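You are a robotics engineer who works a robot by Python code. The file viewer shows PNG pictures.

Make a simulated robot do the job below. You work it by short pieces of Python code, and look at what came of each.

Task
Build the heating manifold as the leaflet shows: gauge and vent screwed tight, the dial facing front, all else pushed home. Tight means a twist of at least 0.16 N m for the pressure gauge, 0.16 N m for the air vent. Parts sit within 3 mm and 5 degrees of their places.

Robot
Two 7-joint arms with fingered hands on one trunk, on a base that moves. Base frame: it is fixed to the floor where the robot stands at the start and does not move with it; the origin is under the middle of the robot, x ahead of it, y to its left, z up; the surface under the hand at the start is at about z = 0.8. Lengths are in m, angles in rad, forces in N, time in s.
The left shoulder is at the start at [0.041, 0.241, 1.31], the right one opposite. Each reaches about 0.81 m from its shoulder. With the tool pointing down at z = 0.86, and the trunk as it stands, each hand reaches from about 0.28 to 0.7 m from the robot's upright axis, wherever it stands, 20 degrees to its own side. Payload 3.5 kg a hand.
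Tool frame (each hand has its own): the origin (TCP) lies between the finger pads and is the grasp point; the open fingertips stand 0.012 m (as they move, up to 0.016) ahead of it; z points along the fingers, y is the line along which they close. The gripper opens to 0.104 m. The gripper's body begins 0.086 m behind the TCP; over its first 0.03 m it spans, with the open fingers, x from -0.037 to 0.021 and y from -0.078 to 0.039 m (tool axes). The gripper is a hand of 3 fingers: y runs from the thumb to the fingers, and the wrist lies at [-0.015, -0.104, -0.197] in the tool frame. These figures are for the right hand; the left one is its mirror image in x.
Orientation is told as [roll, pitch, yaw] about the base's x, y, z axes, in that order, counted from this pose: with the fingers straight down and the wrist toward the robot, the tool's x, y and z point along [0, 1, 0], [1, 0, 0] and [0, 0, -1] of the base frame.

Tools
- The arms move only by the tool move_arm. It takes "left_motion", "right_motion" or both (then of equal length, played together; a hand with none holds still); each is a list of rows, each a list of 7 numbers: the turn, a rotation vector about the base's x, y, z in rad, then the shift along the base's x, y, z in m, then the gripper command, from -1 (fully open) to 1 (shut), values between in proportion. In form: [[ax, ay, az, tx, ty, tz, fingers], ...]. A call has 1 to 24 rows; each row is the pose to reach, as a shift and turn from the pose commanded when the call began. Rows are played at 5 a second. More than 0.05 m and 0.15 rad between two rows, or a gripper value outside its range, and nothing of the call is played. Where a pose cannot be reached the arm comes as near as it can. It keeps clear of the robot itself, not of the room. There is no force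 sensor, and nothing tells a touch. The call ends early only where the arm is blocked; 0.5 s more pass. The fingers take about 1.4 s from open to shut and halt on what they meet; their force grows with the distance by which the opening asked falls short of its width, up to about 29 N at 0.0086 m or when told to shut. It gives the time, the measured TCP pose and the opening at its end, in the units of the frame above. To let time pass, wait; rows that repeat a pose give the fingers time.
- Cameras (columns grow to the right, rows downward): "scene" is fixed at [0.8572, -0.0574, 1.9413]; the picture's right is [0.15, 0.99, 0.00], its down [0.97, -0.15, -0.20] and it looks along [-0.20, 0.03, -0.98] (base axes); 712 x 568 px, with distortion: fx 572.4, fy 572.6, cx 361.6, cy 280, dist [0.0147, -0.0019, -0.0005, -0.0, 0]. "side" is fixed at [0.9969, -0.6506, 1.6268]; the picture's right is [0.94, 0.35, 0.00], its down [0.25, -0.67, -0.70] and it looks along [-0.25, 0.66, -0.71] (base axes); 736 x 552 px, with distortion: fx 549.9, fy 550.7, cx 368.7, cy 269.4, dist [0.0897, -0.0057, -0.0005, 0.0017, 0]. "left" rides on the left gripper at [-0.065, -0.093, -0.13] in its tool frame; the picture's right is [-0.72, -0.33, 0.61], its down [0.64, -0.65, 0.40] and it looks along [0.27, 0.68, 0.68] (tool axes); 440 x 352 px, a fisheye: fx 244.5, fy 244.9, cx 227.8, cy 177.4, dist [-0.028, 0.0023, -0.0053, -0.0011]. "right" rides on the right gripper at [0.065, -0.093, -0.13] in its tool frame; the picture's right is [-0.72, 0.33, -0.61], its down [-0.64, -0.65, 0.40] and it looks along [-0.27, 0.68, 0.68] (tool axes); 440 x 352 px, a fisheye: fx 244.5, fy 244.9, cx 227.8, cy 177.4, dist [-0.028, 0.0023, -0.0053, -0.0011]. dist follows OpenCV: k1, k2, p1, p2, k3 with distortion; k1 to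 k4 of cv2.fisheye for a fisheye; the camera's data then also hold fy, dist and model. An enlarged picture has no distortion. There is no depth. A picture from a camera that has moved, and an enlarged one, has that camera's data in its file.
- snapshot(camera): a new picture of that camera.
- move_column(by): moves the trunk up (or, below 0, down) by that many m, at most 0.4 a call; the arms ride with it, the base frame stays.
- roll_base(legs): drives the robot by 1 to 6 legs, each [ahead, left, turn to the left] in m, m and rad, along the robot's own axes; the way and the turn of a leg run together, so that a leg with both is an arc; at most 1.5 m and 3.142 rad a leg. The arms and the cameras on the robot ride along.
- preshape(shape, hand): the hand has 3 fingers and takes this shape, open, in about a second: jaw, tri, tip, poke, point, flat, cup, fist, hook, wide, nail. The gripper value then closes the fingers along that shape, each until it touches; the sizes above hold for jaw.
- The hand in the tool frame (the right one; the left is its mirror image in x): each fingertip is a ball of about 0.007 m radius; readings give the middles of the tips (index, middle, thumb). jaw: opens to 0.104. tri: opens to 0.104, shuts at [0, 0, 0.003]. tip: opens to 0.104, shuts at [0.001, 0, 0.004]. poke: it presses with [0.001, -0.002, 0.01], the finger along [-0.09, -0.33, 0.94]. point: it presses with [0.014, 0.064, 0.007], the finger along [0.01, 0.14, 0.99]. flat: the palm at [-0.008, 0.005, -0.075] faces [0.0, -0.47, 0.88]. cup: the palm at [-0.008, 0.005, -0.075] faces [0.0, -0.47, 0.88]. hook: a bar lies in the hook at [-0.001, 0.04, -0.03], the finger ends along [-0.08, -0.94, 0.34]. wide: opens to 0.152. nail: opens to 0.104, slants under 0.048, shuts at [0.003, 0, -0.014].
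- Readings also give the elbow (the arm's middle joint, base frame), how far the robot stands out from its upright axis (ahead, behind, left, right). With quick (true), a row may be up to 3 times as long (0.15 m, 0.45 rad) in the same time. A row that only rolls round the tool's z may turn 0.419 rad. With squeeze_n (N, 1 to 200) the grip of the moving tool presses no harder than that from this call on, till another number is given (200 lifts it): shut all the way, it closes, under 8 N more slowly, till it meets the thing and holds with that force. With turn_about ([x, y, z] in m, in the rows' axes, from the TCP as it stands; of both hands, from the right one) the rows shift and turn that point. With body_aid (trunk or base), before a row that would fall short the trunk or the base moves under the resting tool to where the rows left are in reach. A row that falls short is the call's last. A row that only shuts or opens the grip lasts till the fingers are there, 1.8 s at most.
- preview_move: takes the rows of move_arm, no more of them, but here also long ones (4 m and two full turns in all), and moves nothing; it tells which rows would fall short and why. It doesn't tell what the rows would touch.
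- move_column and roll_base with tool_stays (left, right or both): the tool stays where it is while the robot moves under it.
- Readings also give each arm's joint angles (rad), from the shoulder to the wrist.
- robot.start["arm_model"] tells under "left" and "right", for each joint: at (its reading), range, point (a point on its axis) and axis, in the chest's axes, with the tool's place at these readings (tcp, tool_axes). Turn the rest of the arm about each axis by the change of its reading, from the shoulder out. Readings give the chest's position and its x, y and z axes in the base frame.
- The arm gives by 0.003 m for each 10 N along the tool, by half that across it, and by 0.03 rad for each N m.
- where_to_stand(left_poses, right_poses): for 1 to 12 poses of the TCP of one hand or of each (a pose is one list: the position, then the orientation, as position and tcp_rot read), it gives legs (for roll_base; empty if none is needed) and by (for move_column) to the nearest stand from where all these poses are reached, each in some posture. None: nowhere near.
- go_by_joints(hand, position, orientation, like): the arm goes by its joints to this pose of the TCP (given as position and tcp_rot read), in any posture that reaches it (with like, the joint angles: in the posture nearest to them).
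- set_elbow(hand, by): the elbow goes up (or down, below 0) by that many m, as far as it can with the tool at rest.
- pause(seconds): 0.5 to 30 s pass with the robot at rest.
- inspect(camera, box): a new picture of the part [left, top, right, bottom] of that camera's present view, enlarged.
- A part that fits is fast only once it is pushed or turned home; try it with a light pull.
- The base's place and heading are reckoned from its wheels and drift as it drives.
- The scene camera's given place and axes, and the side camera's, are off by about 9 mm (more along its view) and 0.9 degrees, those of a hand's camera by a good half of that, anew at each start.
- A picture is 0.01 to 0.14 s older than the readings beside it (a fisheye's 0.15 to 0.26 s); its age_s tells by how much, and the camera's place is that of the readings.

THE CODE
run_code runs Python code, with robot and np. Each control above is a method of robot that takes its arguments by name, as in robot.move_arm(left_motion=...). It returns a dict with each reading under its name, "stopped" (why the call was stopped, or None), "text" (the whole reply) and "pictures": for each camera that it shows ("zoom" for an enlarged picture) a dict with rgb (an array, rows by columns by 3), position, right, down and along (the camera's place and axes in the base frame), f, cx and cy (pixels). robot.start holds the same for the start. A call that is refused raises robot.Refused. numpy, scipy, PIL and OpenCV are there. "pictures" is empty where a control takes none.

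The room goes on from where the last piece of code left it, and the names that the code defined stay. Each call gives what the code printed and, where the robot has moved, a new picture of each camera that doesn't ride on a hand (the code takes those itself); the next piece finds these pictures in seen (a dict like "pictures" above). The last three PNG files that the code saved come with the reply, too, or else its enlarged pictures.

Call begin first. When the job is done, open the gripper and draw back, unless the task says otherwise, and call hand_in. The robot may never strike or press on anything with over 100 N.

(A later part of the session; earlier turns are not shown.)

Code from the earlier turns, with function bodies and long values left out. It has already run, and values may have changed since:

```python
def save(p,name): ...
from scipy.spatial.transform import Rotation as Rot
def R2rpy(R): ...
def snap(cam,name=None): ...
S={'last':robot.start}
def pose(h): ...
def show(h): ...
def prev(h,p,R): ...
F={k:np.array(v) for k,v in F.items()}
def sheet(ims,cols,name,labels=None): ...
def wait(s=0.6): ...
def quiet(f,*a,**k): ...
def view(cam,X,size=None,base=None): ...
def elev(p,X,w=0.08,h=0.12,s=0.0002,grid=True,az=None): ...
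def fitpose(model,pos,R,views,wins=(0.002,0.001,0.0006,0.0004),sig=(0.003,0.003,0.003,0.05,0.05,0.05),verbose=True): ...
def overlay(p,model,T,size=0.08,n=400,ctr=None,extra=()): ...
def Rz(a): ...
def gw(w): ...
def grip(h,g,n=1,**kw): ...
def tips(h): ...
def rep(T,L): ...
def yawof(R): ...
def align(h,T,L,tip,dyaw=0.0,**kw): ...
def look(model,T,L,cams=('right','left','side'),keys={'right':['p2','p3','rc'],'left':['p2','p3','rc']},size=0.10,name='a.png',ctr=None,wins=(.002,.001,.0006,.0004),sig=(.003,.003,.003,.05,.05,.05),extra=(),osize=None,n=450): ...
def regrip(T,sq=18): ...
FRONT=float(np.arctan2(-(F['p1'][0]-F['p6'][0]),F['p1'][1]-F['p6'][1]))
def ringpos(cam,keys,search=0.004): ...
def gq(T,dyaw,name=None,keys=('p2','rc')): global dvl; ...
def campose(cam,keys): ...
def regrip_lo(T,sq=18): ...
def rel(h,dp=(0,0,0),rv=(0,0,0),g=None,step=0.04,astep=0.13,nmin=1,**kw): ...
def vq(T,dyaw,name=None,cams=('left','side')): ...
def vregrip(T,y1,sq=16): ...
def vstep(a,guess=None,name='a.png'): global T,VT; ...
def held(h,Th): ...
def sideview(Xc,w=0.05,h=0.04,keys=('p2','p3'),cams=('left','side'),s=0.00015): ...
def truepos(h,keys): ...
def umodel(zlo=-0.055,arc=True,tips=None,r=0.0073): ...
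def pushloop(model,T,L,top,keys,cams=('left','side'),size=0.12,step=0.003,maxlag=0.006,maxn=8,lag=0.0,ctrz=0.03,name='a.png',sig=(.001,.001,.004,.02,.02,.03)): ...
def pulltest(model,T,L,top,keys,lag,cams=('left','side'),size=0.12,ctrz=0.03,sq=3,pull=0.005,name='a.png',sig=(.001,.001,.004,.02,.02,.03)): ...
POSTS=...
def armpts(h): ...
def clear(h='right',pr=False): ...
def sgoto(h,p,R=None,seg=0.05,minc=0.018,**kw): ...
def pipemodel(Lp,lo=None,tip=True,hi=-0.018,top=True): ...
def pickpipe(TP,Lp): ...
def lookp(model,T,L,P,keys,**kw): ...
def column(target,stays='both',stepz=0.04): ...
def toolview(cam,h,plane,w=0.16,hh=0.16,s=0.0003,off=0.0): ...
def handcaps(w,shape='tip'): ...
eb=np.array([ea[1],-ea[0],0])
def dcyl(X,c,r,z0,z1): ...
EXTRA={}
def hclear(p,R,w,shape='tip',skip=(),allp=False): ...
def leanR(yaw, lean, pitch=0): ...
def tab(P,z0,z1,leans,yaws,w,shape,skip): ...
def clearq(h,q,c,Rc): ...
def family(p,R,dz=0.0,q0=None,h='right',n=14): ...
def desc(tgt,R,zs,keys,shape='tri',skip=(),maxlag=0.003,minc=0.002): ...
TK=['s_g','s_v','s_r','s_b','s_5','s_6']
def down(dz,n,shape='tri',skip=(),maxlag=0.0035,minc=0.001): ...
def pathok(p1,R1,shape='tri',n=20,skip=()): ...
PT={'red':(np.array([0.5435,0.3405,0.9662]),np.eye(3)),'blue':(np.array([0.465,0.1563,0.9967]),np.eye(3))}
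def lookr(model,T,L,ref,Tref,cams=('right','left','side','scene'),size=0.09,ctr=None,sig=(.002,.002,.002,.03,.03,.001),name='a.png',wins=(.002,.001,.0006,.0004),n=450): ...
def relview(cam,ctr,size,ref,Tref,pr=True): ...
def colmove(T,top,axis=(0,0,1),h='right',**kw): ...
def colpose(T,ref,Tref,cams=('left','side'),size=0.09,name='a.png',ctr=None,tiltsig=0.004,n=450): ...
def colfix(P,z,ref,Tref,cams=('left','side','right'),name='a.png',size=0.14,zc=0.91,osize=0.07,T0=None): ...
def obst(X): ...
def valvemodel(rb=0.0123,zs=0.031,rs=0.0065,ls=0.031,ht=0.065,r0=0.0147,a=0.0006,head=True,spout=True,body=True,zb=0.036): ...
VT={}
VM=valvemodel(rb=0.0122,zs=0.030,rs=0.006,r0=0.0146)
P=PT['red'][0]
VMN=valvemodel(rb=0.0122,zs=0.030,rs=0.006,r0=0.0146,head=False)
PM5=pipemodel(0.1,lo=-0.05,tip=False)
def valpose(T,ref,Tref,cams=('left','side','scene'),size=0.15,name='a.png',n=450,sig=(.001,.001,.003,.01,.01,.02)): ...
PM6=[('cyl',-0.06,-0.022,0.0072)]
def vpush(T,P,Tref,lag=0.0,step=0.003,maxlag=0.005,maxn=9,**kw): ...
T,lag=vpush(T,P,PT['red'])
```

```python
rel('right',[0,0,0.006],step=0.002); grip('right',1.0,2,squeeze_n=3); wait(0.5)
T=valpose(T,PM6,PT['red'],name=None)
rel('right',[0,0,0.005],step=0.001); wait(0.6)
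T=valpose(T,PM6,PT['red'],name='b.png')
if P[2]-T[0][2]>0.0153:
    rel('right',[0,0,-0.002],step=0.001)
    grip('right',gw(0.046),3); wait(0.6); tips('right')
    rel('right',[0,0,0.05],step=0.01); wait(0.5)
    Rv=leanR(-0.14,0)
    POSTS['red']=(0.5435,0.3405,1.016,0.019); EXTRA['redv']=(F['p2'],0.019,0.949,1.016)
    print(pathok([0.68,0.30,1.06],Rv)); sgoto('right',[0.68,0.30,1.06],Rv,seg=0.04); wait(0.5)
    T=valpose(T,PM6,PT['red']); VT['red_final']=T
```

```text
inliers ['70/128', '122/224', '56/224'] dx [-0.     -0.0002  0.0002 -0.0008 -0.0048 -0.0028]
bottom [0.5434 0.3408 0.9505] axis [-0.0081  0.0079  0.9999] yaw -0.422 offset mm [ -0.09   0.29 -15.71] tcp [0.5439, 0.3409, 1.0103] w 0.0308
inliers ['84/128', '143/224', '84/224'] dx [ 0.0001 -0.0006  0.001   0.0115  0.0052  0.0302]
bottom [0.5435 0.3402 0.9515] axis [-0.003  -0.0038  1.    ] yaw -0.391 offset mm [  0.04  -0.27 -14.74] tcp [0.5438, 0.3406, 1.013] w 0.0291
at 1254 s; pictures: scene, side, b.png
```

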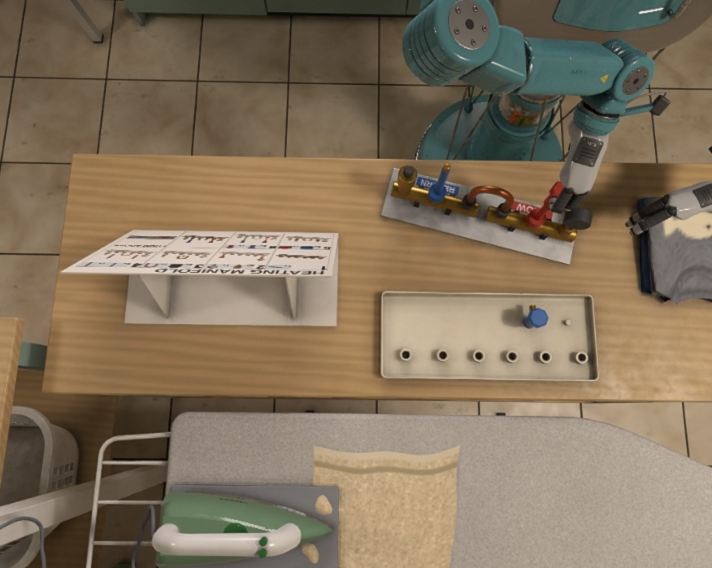

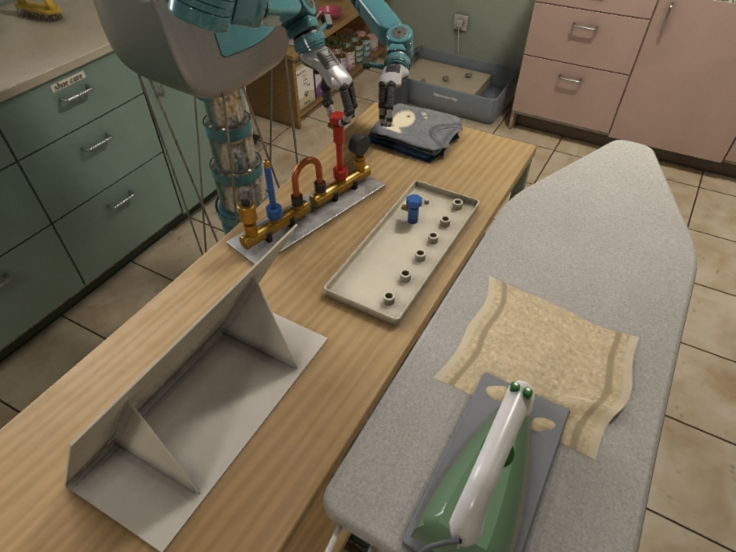

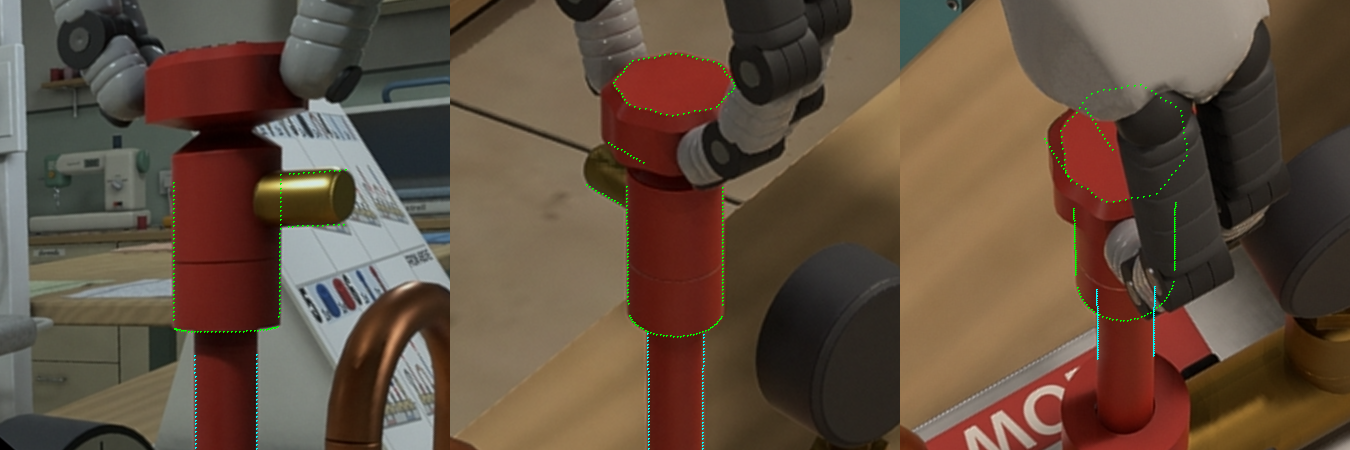

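```python
grip('right',gw(0.046),3); wait(0.8); tips('right')
T=valpose(T,PM6,PT['red'],name='b.png')
X=P+[0,0,-0.015]
sheet([elev(view('left',X,size=0.06),X,w=0.04,h=0.04,s=0.0001),elev(view('side',X,size=0.06),X,w=0.04,h=0.04,s=0.0001)],2,'a.png')
```

```text
tips [[0.0093, 0.0303, 0.0035], [-0.009, 0.0308, 0.0039], [-0.0003, -0.0313, 0.0023]] w 0.0429
inliers ['80/128', '143/224', '85/224'] dx [ 0.     -0.0001  0.      0.0018  0.0013  0.0021]
bottom [0.5436 0.3402 0.9515] axis [-0.0017 -0.0055  1.    ] yaw -0.389 offset mm [  0.07  -0.34 -14.71] tcp [0.5445, 0.3408, 1.0132] w 0.0429
at 1257 s; pictures: scene, side, b.png, a.png
```

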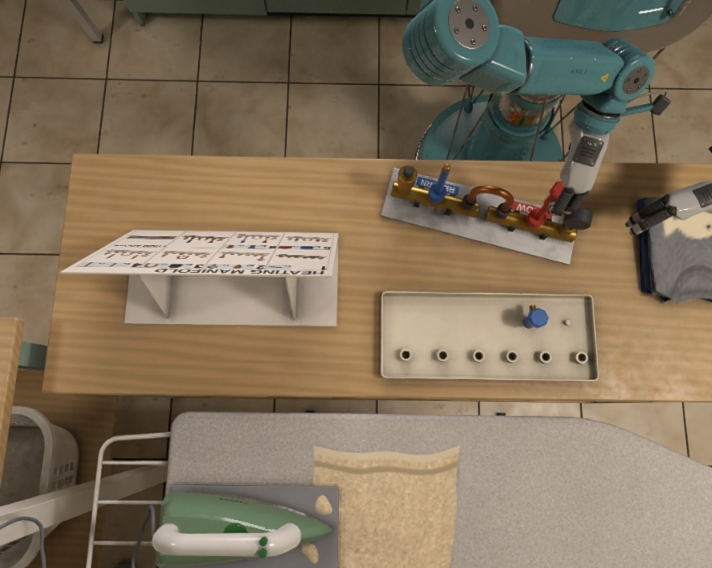

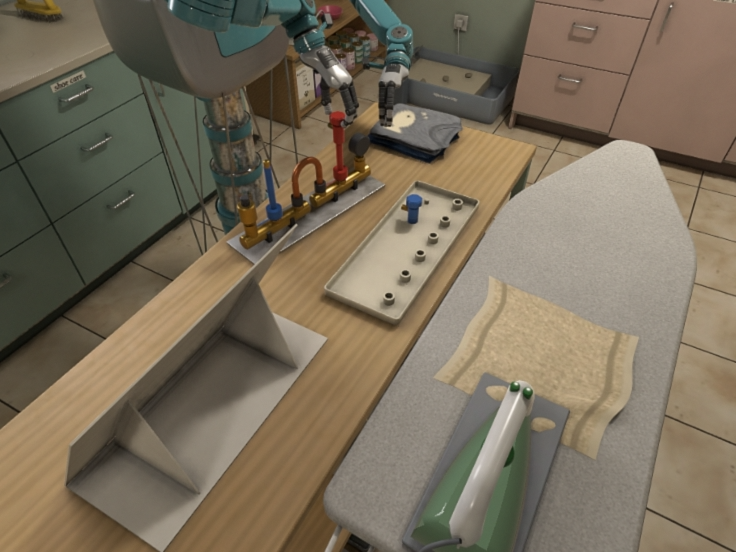

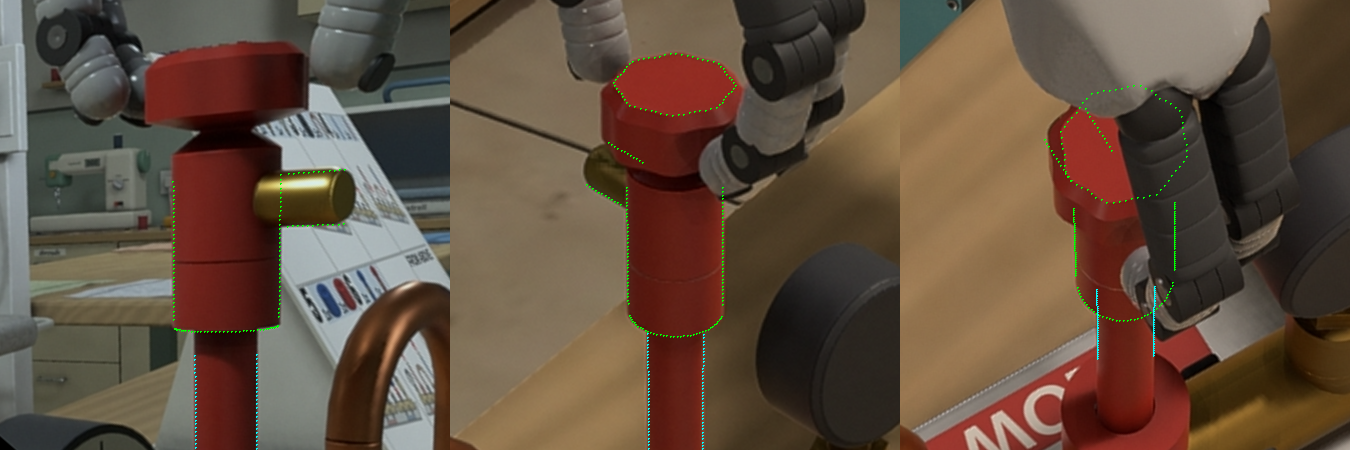

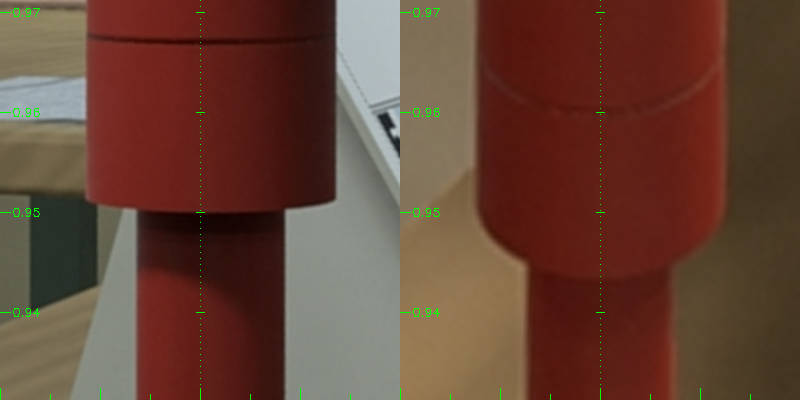

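```python
def relview(cam,ctr,size,ref,Tref,pr=True):
    v=view(cam,ctr,size=size)
    if v is None: return None
    if cam in('left','right') and ref is not None:
        T2=fitpose(ref,Tref[0],Tref[1],[v],sig=(.001,.001,.001 if len(ref)>1 else 1e-5,1e-4,1e-4,1e-4),verbose=False); d=T2[0]-Tref[0]
        u=Tref[0]-v['position']; u/=np.linalg.norm(u); d=d-u*(d@u)
        if len(ref)==1: d[2]=0
        if pr: print(cam,'shift',np.round(d*1000,2))
        v=dict(v); v['position']=np.array(v['position'])-d
    return v
rel('right',[0,0,0.045],step=0.01); wait(0.5)
POSTS['red']=(0.5435,0.3405,1.017,0.019); EXTRA['redv']=(F['p2'],0.019,0.949,1.017); EXTRA['redvs']=(F['p2']-0.023*eb*np.sign(eb[0]),0.009,0.974,0.989)
yv=-0.145; Rv=leanR(yv,0)
print(pathok([0.70,0.29,1.07],Rv)); sgoto('right',[0.70,0.29,1.07],Rv,seg=0.04); wait(0.5)
T=valpose(T,PM6,PT['red']); VT['red_final']=T
T=VT['bv']; c=T[0]+[0,0,0.033]
vs=[view('side',c,size=0.1),view('scene',c,size=0.1)]
T=fitpose(VM,T[0],Rz(yawof(T[1])),vs,sig=(.002,.002,.001,.002,.002,.05)); rep(T,0.065); VT['bv']=T; F['bv']=T[0]+[0,0,0.0653]
sheet([overlay(v,VM,T,size=0.085,n=450,ctr=c) for v in vs],2,'b.png')
tg=np.r_[F['bv'][:2],0.8645]
for yaw in [-0.145,-0.145+np.pi/4,-0.145+np.pi/2]:
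    print('yaw',yaw)
    for dz in (-0.12,-0.08,-0.04): family(tg,leanR(yaw,0),dz)
    print(hclear(tg,leanR(yaw,0),0.044,'tri',allp=True,skip=('bv','bvb','bvs')))
```

```text
(0.0318, 'thumb0', 'redv')
min clearance 0.113
inliers ['83/128', '135/224', '108/224'] dx [ 0.      0.     -0.0001 -0.0014 -0.0022 -0.0026]
bottom [0.5436 0.3402 0.9514] axis [-0.0038 -0.0042  1.    ] yaw -0.392 offset mm [  0.11  -0.31 -14.82] tcp [0.7011, 0.2902, 1.0701] w 0.0429
inliers ['160/224', '103/224'] dx [ 0.0002 -0.0008  0.0006  0.0024 -0.0018 -0.0044]
org [0.7378 0.3043 0.8057] tip [0.7377 0.3042 0.8707] axis [-0.0018 -0.0024  1.    ] yaw -0.1402
yaw -0.145
 dz -0.12 near: 0.032 fore-red e [0.438 0.141 1.179] q [ 1.46  0.23 -1.95  1.18  0.88 -0.86  1.36] | best 0.033 fore-red e [0.454 0.192 1.246] q [ 1.73  0.03 -2.53  1.18  1.19 -0.55  1.64]
 dz -0.08 near: 0.032 fore-red e [0.436 0.155 1.194] q [ 1.38  0.19 -1.97  1.07  0.84 -0.79  1.37] | best 0.033 fore-red e [0.454 0.199 1.25 ] q [ 1.61  0.   -2.53  1.07  1.13 -0.52  1.65]
 dz -0.04 near: 0.032 fore-red e [0.432 0.175 1.208] q [ 1.29  0.12 -1.99  0.91  0.82 -0.71  1.36] | best 0.033 fore-red e [0.449 0.209 1.251] q [ 1.48 -0.03 -2.53  0.91  1.12 -0.49  1.62]
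[(0.0384, 'thumb0', 'wall'), (0.0389, 'wrist0', 'redv'), (0.0424, 'index0', 's_5'), (0.0478, 'index0', 'floor')]
yaw 0.6403981633974483
 dz -0.12 near: 0.084 fore-blue e [0.43  0.122 1.174] q [ 1.44  0.3  -1.92  0.99  1.77 -0.51 -0.18] | best 0.092 fore-red e [0.443 0.142 1.21 ] q [ 1.6   0.21 -2.31  0.99  2.31 -0.34 -0.39]
 dz -0.08 near: 0.090 fore-red e [0.429 0.14  1.186] q [ 1.34  0.24 -1.9   0.85  1.84 -0.47 -0.31] | best 0.091 fore-red e [0.447 0.169 1.229] q [ 1.54  0.11 -2.48  0.85  2.82 -0.29 -0.79]
 dz -0.04 near: 0.087 fore-red e [0.424 0.166 1.193] q [ 1.22  0.16 -1.83  0.65  1.93 -0.47 -0.53] | best 0.088 fore-red e [0.439 0.184 1.223] q [ 1.38  0.07 -2.41  0.64  2.82 -0.34 -0.88]
[(0.0431, 'mid0', 's_5'), (0.0436, 'thumb0', 'wall'), (0.0478, 'index0', 'floor'), (0.0489, 'cam0', 'redv')]
yaw 1.4257963267948965
 dz -0.12 no ik
 dz -0.08 no ik
 dz -0.04 no ik
[(0.0478, 'index0', 'floor'), (0.0518, 'index0', 'wall'), (0.0562, 'mid0', 's_5'), (0.0624, 'thumb0', 's_b')]
at 1263 s; pictures: scene, side, a.png, b.png
```

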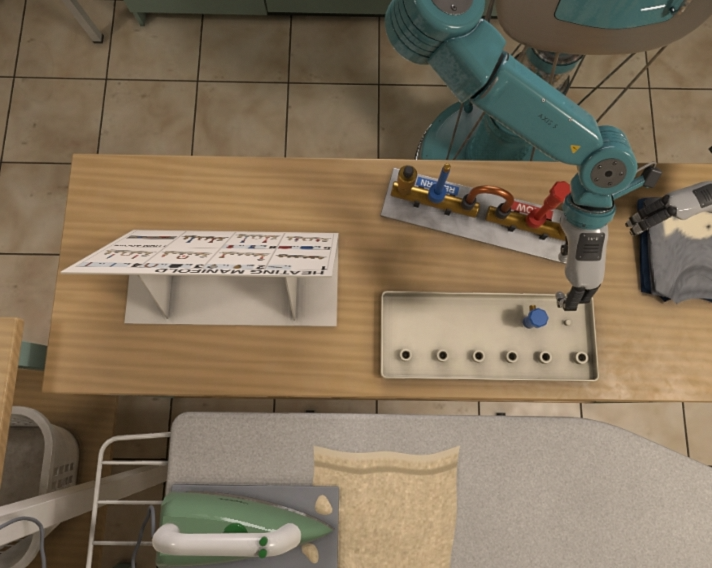

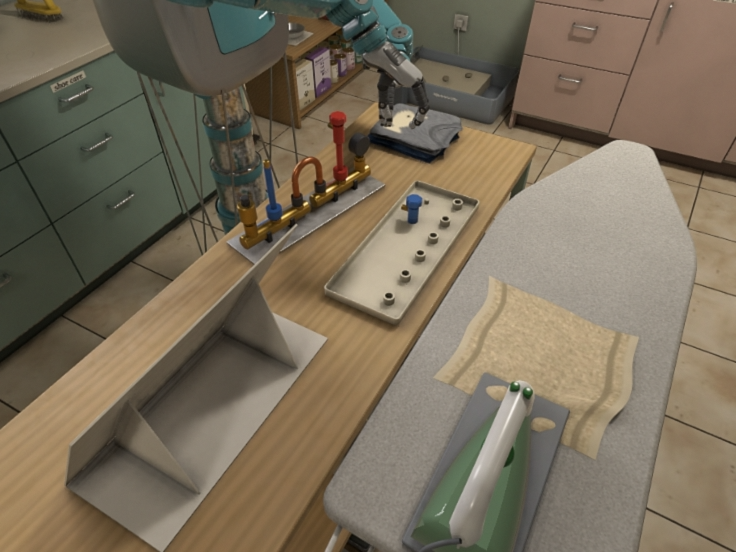

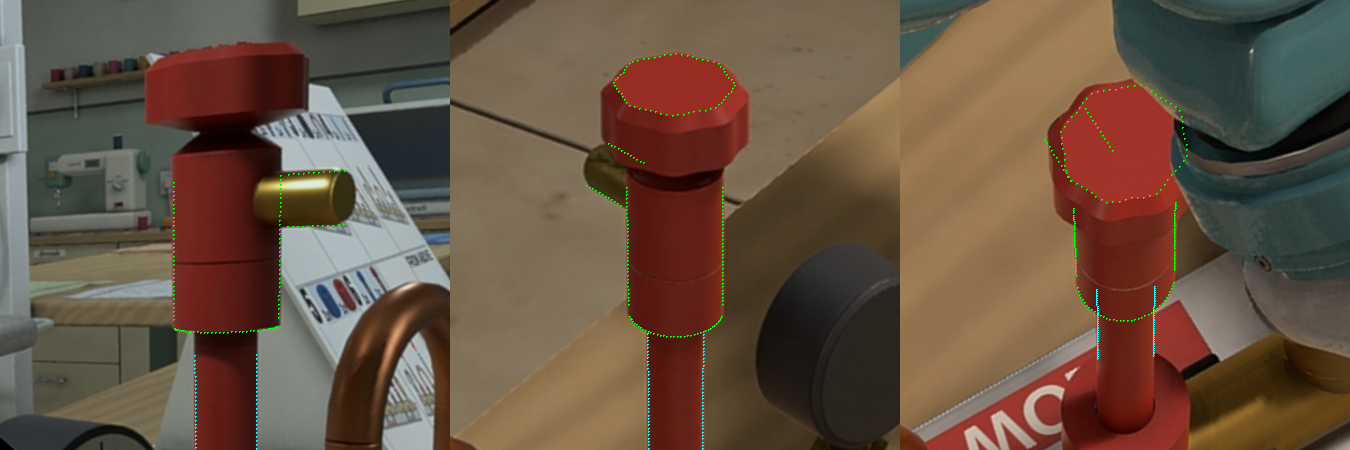

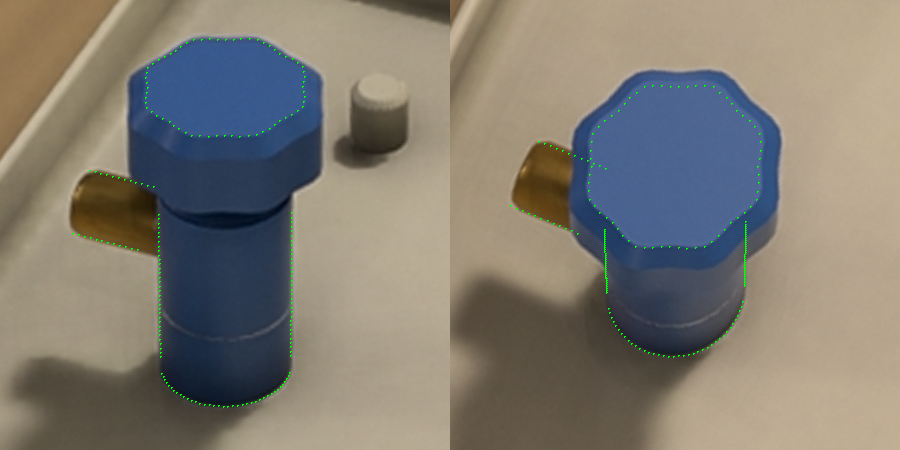

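```python
Rv=leanR(yawof(VT['bv'][1])+np.pi/4,0); tg=np.r_[F['bv'][:2],0.8645]-Rv[:,1]*0.0007
for dz in (0.0,0.04,0.08):
    for z in (1.04,1.09): family(np.r_[F['p5'][:2],z],leanR(FRONT+np.pi/4,0),dz)
print(pathok([0.72,0.29,1.03],Rv)); sgoto('right',[0.72,0.29,1.03],Rv,seg=0.04)
column(1.25)
print(pathok(tg+[0,0,0.028],Rv,skip=('bv',)))
sgoto('right',tg+[0,0,0.07],Rv,seg=0.03); sgoto('right',tg+[0,0,0.028],Rv,seg=0.02); wait(0.6); clear('right',True)
p,R=truepos('right',TK); print('true-target',p-tg,'read-target',pose('right')[0]-tg,Rot.from_matrix(R@Rv.T).as_rotvec()); tips('right')
snap('right','right.png')
```

```text
dz 0.00 near: 0.202 fore-blue e [ 0.186 -0.071  1.35 ] q [ 1.8   1.39 -2.26  2.34  0.75 -0.65  0.77] | best 0.202 fore-blue e [ 0.194 -0.07   1.364] q [ 1.98  1.35 -2.47  2.34  0.71 -0.61  0.85]
 dz 0.00 near: 0.249 fore-blue e [ 0.167 -0.073  1.356] q [ 1.92  1.45 -2.18  2.41  1.   -0.78  0.62] | best 0.249 fore-blue e [ 0.162 -0.073  1.34 ] q [ 1.41  1.47 -1.64  2.41  1.01 -0.83  0.57]
 dz 0.04 near: 0.203 fore-blue e [ 0.206 -0.068  1.381] q [ 1.67  1.32 -2.28  2.27  0.54 -0.58  0.94] | best 0.203 fore-blue e [ 0.206 -0.068  1.381] q [ 1.67  1.32 -2.28  2.27  0.54 -0.58  0.94]
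 dz 0.04 near: 0.249 fore-blue e [ 0.182 -0.072  1.392] q [ 1.82  1.4  -2.25  2.36  0.81 -0.68  0.74] | best 0.249 fore-blue e [ 0.189 -0.071  1.404] q [ 2.01  1.37 -2.46  2.36  0.77 -0.64  0.8 ]
 dz 0.08 near: 0.202 fore-blue e [ 0.225 -0.063  1.406] q [ 1.53  1.24 -2.27  2.17  0.32 -0.52  1.12] | best 0.202 fore-blue e [ 0.246 -0.058  1.427] q [ 1.73  1.16 -2.53  2.17  0.17 -0.49  1.35]
 dz 0.08 near: 0.249 fore-blue e [ 0.201 -0.069  1.424] q [ 1.7   1.33 -2.28  2.29  0.59 -0.59  0.9 ] | best 0.249 fore-blue e [ 0.201 -0.069  1.424] q [ 1.7   1.33 -2.28  2.29  0.59 -0.59  0.9 ]
(0.1197, 'thumb0', 'redv')
min clearance 0.134
chest [0.1906, 0.4675, 1.2484]
clearance 0.134 cam-red elbow [0.421  0.0552 1.2753] wrist [0.6459 0.2151 1.2279]
(0.0322, 'index0', 'bvb')
min clearance 0.063
min clearance 0.049
clearance 0.049 cam-red elbow [0.4402 0.0934 1.1947] wrist [0.6619 0.2285 1.09  ]
right fix ['s_r', 's_5', 's_6'] [ 0.3109  0.8251 -0.6824  0.2227  0.4937  1.1967] res 0.04567026778128561
true-target [0.0003 0.0014 0.0272] read-target [0.     0.0004 0.0279] [ 0.0036 -0.0007  0.004 ]
tips [[0.0093, 0.0303, 0.0035], [-0.009, 0.0308, 0.0039], [-0.0003, -0.0313, 0.0023]] w 0.0429
at 1276 s; pictures: scene, side, right.png
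```

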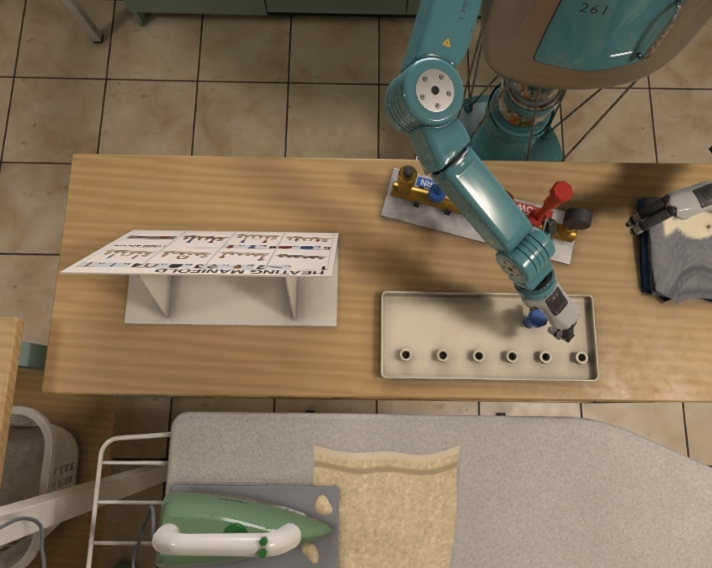

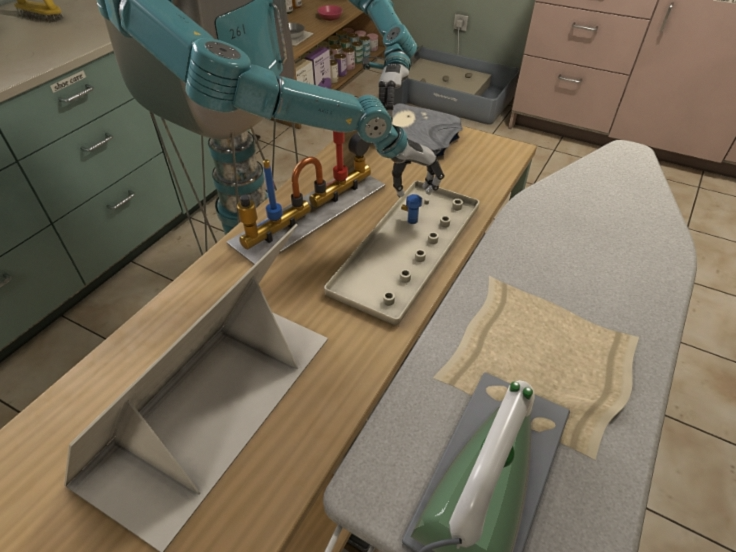

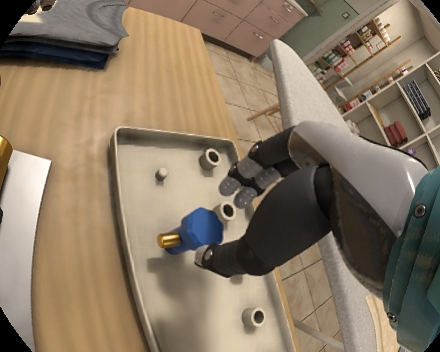

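```python
rel('right',[-0.0002,-0.001,-0.006],step=0.004)
down(0.0213,3,minc=0.0,maxlag=0.004); wait(0.5)
grip('right',1.0,2,squeeze_n=4); wait(0.5); tips('right')
grip('right',1.0,2,squeeze_n=14); wait(0.5); tips('right')
rel('right',[0,0,0.03],step=0.005); wait(0.6); tips('right')
T=look(VM,(VT['bv'][0]+[0,0,0.03],VT['bv'][1]),0.065,cams=('right','side','scene'),keys={'right':TK},size=0.1,sig=(.003,.003,.003,.05,.05,.05))
p,R=quiet(truepos,'right',TK); Thv=[R.T@(T[0]-p),R.T@T[1]]; print('in hand',Thv[0],Thv[1][:,2])
```

```text
[0.7366 0.3021 0.8796] err [0.2 0.1 0.7] (0.0024, 'index0', 'bv') arm 0.050
[0.7365 0.3024 0.8741] err [0.1 0.4 2.3] (0.0017, 'index0', 'bv') arm 0.049
[0.7369 0.3015 0.8667] err [ 0.5 -0.5  2. ] (0.0019, 'index0', 'bv') arm 0.050
tips [[0.0093, 0.0234, 0.0045], [-0.0088, 0.0219, 0.0044], [0.0003, -0.0233, 0.0031]] w 0.0298
tips [[0.0081, 0.0219, 0.0042], [-0.009, 0.0211, 0.0038], [0.001, -0.022, 0.0029]] w 0.027
tips [[0.0081, 0.0219, 0.0042], [-0.009, 0.0211, 0.0038], [0.001, -0.022, 0.0029]] w 0.027
right fix ['s_r', 's_6'] [ 0.0358  1.1813  0.699   0.5302 -0.6653  2.7405] res 0.03124961700868089
inliers ['84/224', '159/224', '102/224'] dx [-0.0008  0.0008 -0.0002 -0.0001 -0.013  -0.0033]
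org [0.737  0.3051 0.8355] tip [0.7361 0.305  0.9005] axis [-0.0148 -0.0022  0.9999] yaw -0.1436
in hand [-0.0009  0.0012  0.0608] [ 0.0082 -0.0073 -0.9999]
at 1284 s; pictures: scene, side, a.png
```

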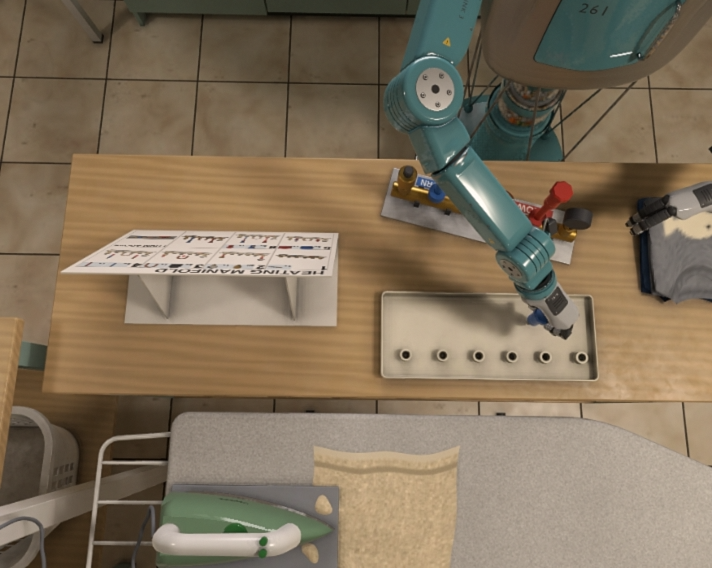

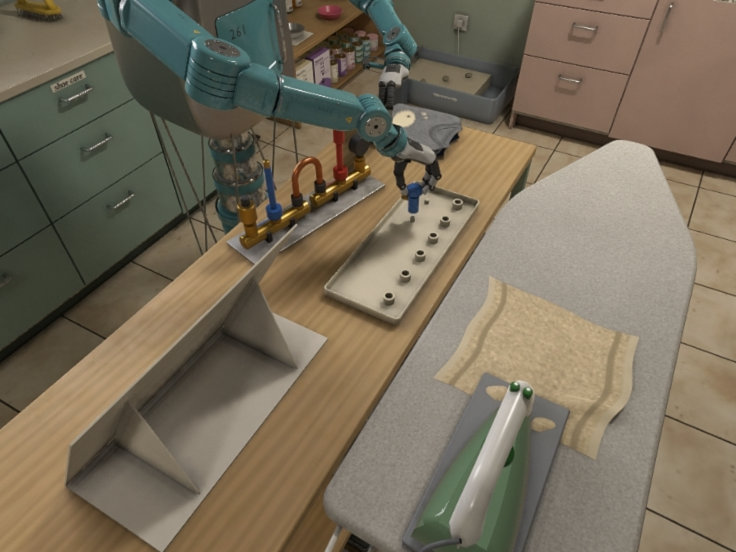

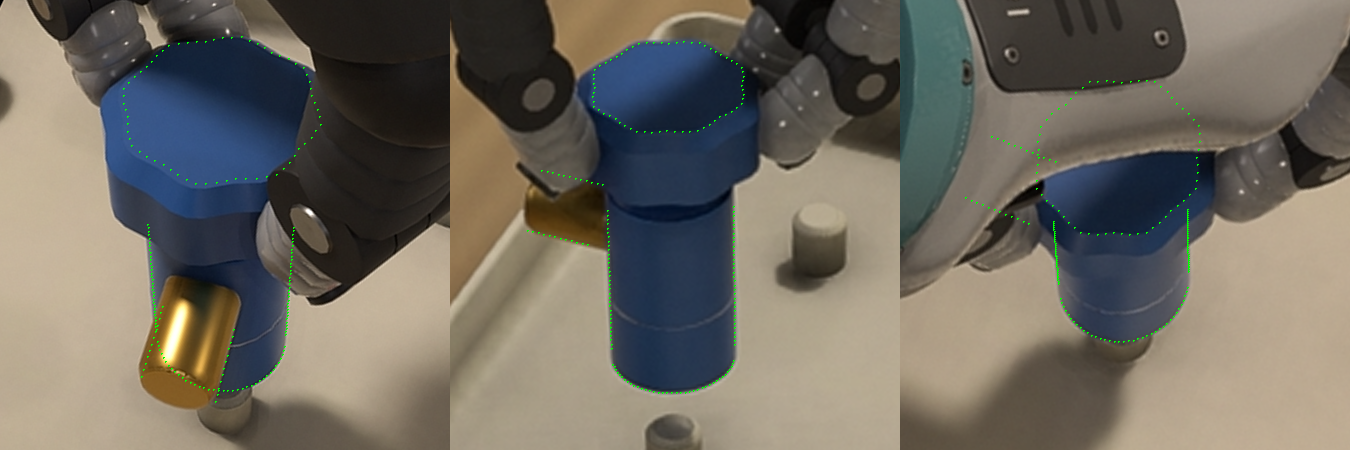

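```python
for k in ['bv','bvb','bvs']: EXTRA.pop(k)
p,R=pose('right')
sgoto('right',[0.73,0.28,1.0],R,seg=0.04); sgoto('right',[0.69,0.22,1.10],R,seg=0.04)
column(1.40)
Rt=Rz(FRONT)@Thv[1].T
P=PT['blue'][0]; tg=P+[0,0,0.012]-Rt@Thv[0]
print(tg,R2rpy(Rt),prev('right',tg+[0,0,0.02],Rt))
sgoto('right',tg+[0,0,0.02],Rt,seg=0.04); sgoto('right',tg,Rt); wait(0.6); show('right'); clear('right',True)
T=valpose(held('right',Thv),PM5,PT['blue'],sig=(.002,.002,.003,.01,.01,.02))
```

```text
min clearance 0.063
min clearance 0.139
chest [0.1662, 0.4722, 1.3963]
clearance 0.217 cam-red elbow [0.375  0.0307 1.3798] wrist [0.616  0.1452 1.295 ]
[0.4642 0.1564 1.0695] [0.0082 0.0073 0.3883] every row is in reach
right fingertips at the last pose, as now bent (base frame): [[0.482, 0.173, 1.086], [0.488, 0.156, 1.086], [0.444, 0.149, 1.088]]
min clearance 0.167
min clearance 0.146
right t 1302.2 pos [0.4629, 0.1567, 1.0689] rot [0.001, 0.01, 0.386] w 0.027 j [1.485, 1.372, -1.997, 2.293, 0.738, -0.658, 0.738] stop None
clearance 0.146 hand-blue elbow [ 0.1849 -0.0689  1.3803] wrist [0.374  0.1042 1.2679]
inliers ['47/128', '107/224', '75/224'] dx [-0.0013  0.0028  0.0009  0.0032  0.0096  0.0164]
bottom [0.4624 0.1589 1.0089] axis [0.0093 0.0045 0.9999] yaw -0.390 offset mm [-2.6   2.63 12.24] tcp [0.4629, 0.1567, 1.0689] w 0.027
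at 1302 s; pictures: scene, side, a.png
```

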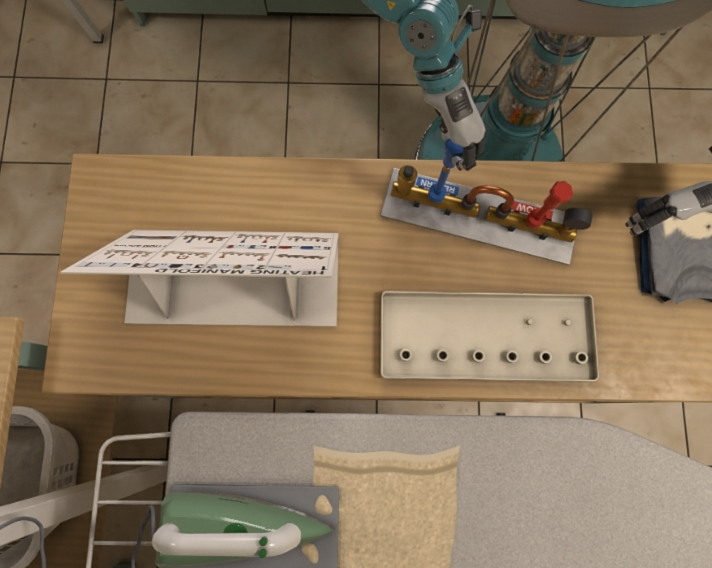

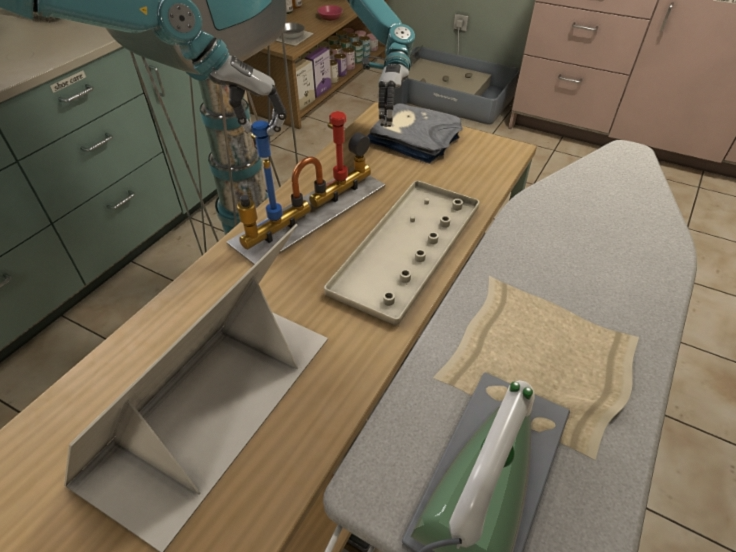

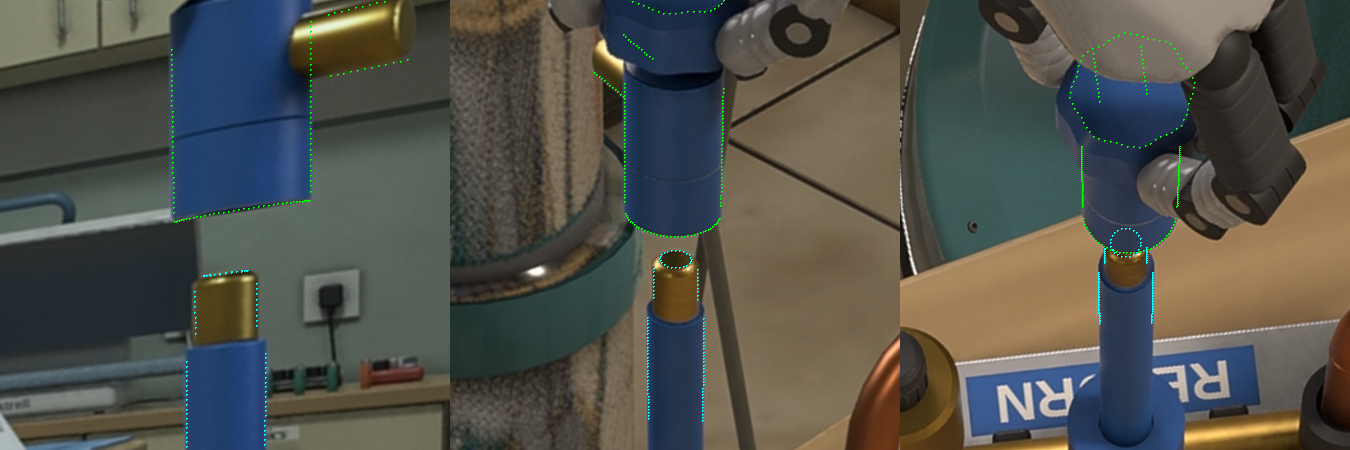

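```python
def valpose(T,ref,Tref,cams=('left','side','scene'),size=0.15,name='a.png',n=450,sig=(.001,.001,.003,.01,.01,.02),dzc=0.022,md=None):
    ctr=Tref[0]+[0,0,dzc]
    vs=[x for x in [relview(c,ctr,size,ref,Tref,pr=False) for c in cams] if x is not None]
    if md is None: md={i:(VM if (x['position']-T[0])[2]/np.linalg.norm(x['position']-T[0])>0.3 else VMN) for i,x in enumerate(vs)}
    T2=fitpose(md,T[0],T[1],vs,sig=sig,wins=(.003,.002,.001,.0006,.0004))
    print('bottom',T2[0],'axis',T2[1][:,2],'yaw %.3f'%yawof(T2[1]),'offset mm',np.round((T2[0]-Tref[0])*1000,2),'tcp',S['last']['right_position'],'w',S['last']['right_grip_width'])
    if name: sheet([overlay(x,md[i],T2,size=size*0.85,n=n,ctr=ctr,extra=[(ref,Tref)]) for i,x in enumerate(vs)],3,name)
    return T2
VB=valvemodel(rb=0.0122,head=False,spout=False,zb=0.025)
MD={0:VMN,1:VM,2:VB}
T=valpose(T,PM5,PT['blue'],md=MD,name='b.png')
T=align('right',T,0.0,P+[0,0,0.005],dyaw=FRONT-yawof(T[1]),step=0.003); wait(0.6)
T=valpose(T,PM5,PT['blue'],md=MD)
c0=T[0]+[0,0,0.033]; v=view('right',c0,size=0.1)
T1=fitpose(VM,T[0],T[1],[v],wins=(.004,.003,.002,.001,.0006,.0004),sig=(.003,.003,.003,.01,.01,.03)); rep(T1,0.065)
save(dict(rgb=overlay(v,VM,T1,size=0.1,n=500,ctr=c0,extra=[(PM5,PT['blue'])])),'c.png')
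```

```text
inliers ['48/128', '112/224', '35/84'] dx [ 0.      0.0001 -0.     -0.0006 -0.0006  0.013 ]
bottom [0.4624 0.159  1.0089] axis [0.0086 0.0053 0.9999] yaw -0.377 offset mm [-2.6   2.75 12.19] tcp [0.4629, 0.1567, 1.0689] w 0.027
inliers ['52/128', '135/224', '41/84'] dx [ 0.0008 -0.      0.0009  0.0082 -0.0034 -0.0071]
bottom [0.4658 0.1563 1.0026] axis [-0.0034 -0.0082  1.    ] yaw -0.411 offset mm [ 0.75 -0.01  5.88] tcp [0.4655, 0.1532, 1.0625] w 0.027
inliers ['150/224'] dx [-0.0012  0.001   0.0036 -0.0084 -0.0151 -0.0097]
org [0.4645 0.1573 1.0062] tip [0.4633 0.1573 1.0712] axis [-0.0186  0.0003  0.9998] yaw -0.4208
at 1304 s; pictures: scene, side, b.png, a.png, c.png
```

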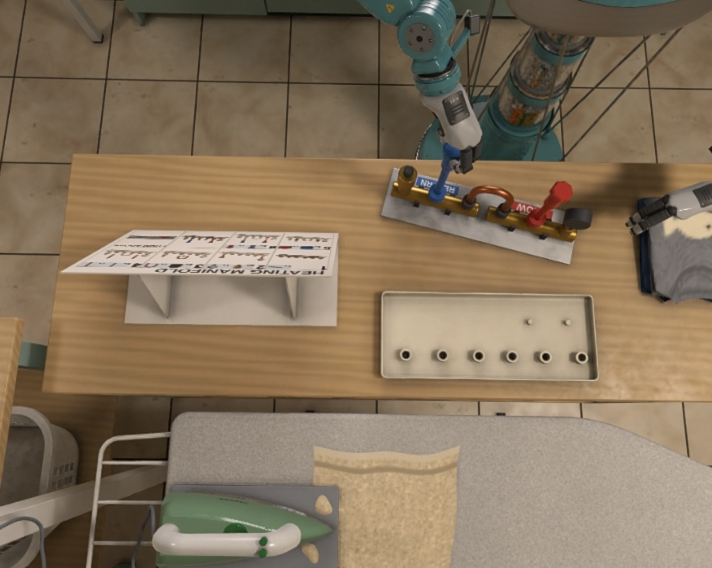

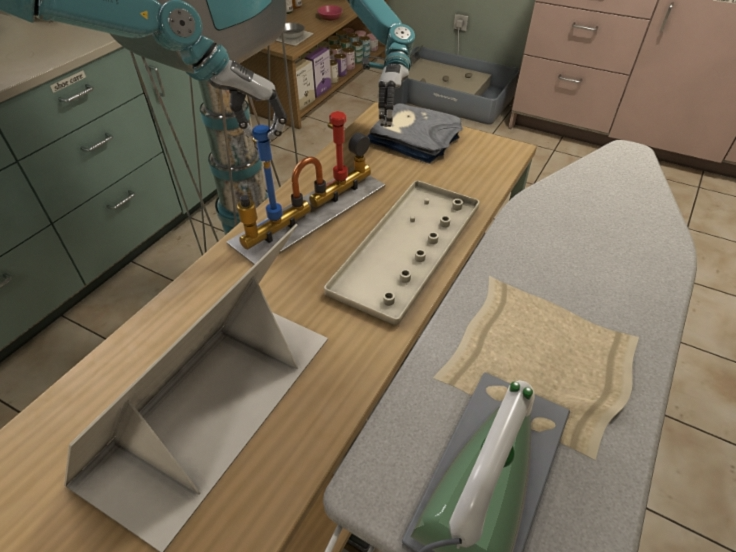

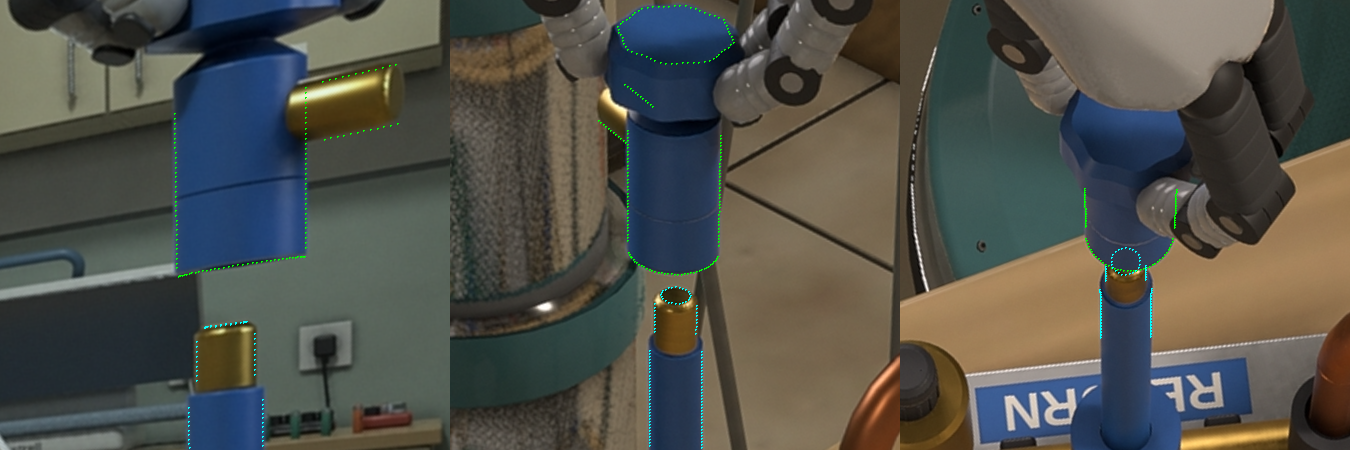

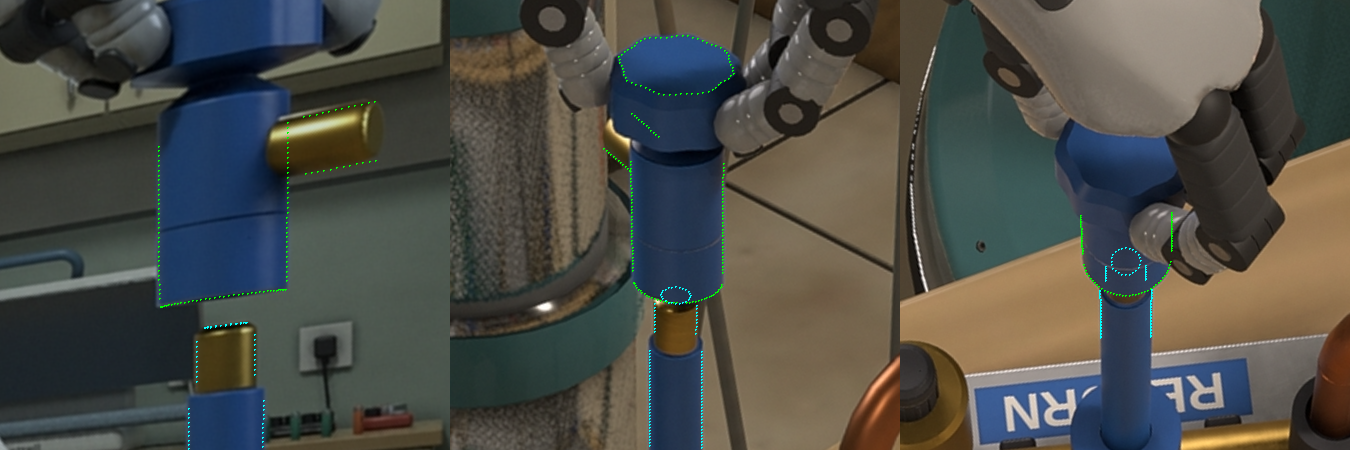

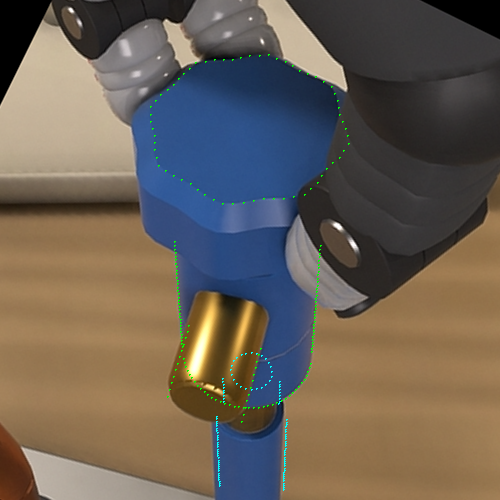

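```python
rel('right',[-0.0007,0,-0.0035],[0,0,0.008],step=0.002); wait(0.6)
T=valpose((T[0]+[-0.0007,0,-0.0035],T[1]),PM5,PT['blue'],md=MD,name='b.png')
if np.linalg.norm((T[0]-P)[:2])<0.0012:
    d=P-T[0]; rel('right',[d[0],d[1],-0.001],step=0.002); rel('right',[0,0,-0.004],step=0.001); wait(0.6)
    z0=T[0][2]; T=valpose((T[0]+[d[0],d[1],-0.004],T[1]),PM6,PT['blue'],md=MD,name='c.png',dzc=0.018)
    if z0-T[0][2]>0.0035:
        T,lag=vpush(T,P,PT['blue'],md=MD,dzc=0.012,maxlag=0.0055)
```

```text
inliers ['51/128', '135/224', '44/84'] dx [-0.0002 -0.0001 -0.0003  0.0005 -0.0018 -0.0132]
bottom [0.4648 0.1562 0.9987] axis [-0.0053 -0.0087  0.9999] yaw -0.424 offset mm [-0.2  -0.08  2.03] tcp [0.4651, 0.1532, 1.0574] w 0.027
inliers ['75/128', '135/224', '45/84'] dx [ 0.0001 -0.     -0.0016 -0.001  -0.0019  0.0017]
bottom [0.4651 0.1563 0.9931] axis [-0.0072 -0.0077  0.9999] yaw -0.423 offset mm [ 0.14 -0.04 -3.57] tcp [0.4647, 0.1529, 1.0532] w 0.027
inliers ['74/128', '133/224', '41/84'] dx [ 0.0001  0.0002 -0.0011  0.0082 -0.0021  0.0184]
bottom [0.4652 0.1565 0.9906] axis [-0.0091 -0.016   0.9998] yaw -0.404 offset mm [ 0.2   0.16 -6.14] tcp [0.4648, 0.1532, 1.0512] w 0.0258
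   depth 0.0061 lag 0.0004
inliers ['65/128', '137/224', '46/84'] dx [ 0.0002  0.0001 -0.0011  0.0034 -0.0092 -0.0017]
bottom [0.4654 0.1565 0.988 ] axis [-0.0183 -0.0194  0.9996] yaw -0.406 offset mm [ 0.39  0.23 -8.7 ] tcp [0.4651, 0.1531, 1.0478] w 0.0257
   depth 0.0087 lag 0.0009
inliers ['66/128', '128/224', '52/84'] dx [-0.0005 -0.0001 -0.0024 -0.002  -0.0052 -0.0155]
bottom [0.4649 0.1564 0.9841] axis [-0.0238 -0.017   0.9996] yaw -0.422 offset mm [ -0.14   0.09 -12.58] tcp [0.4648, 0.1534, 1.0445] w 0.0261
   depth 0.0126 lag -0.0000
inliers ['55/128', '129/224', '52/84'] dx [ 0.0008  0.0001 -0.0013  0.0055  0.0031 -0.008 ]
bottom [0.4657 0.1565 0.9813] axis [-0.0208 -0.0223  0.9995] yaw -0.430 offset mm [  0.66   0.22 -15.37] tcp [0.4658, 0.1531, 1.0419] w 0.0261
   depth 0.0154 lag 0.0002
inliers ['67/128', '117/224', '49/84'] dx [-0.0007 -0.0001  0.0013 -0.0173  0.0118  0.0068]
bottom [0.465  0.1565 0.9811] axis [-0.0089 -0.0051  0.9999] yaw -0.423 offset mm [ -0.03   0.17 -15.57] tcp [0.4655, 0.154, 1.0413] w 0.0263
   depth 0.0156 lag 0.0030
inliers ['73/128', '126/224', '50/84'] dx [ 0.0001  0.0002  0.0015 -0.0021  0.0014 -0.0002]
bottom [0.4651 0.1567 0.9811] axis [-0.0075 -0.003   1.    ] yaw -0.423 offset mm [  0.08   0.41 -15.58] tcp [0.4662, 0.1549, 1.041] w 0.0266
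   depth 0.0156 lag 0.0060
at 1317 s; pictures: scene, side, b.png, c.png, a.png
```

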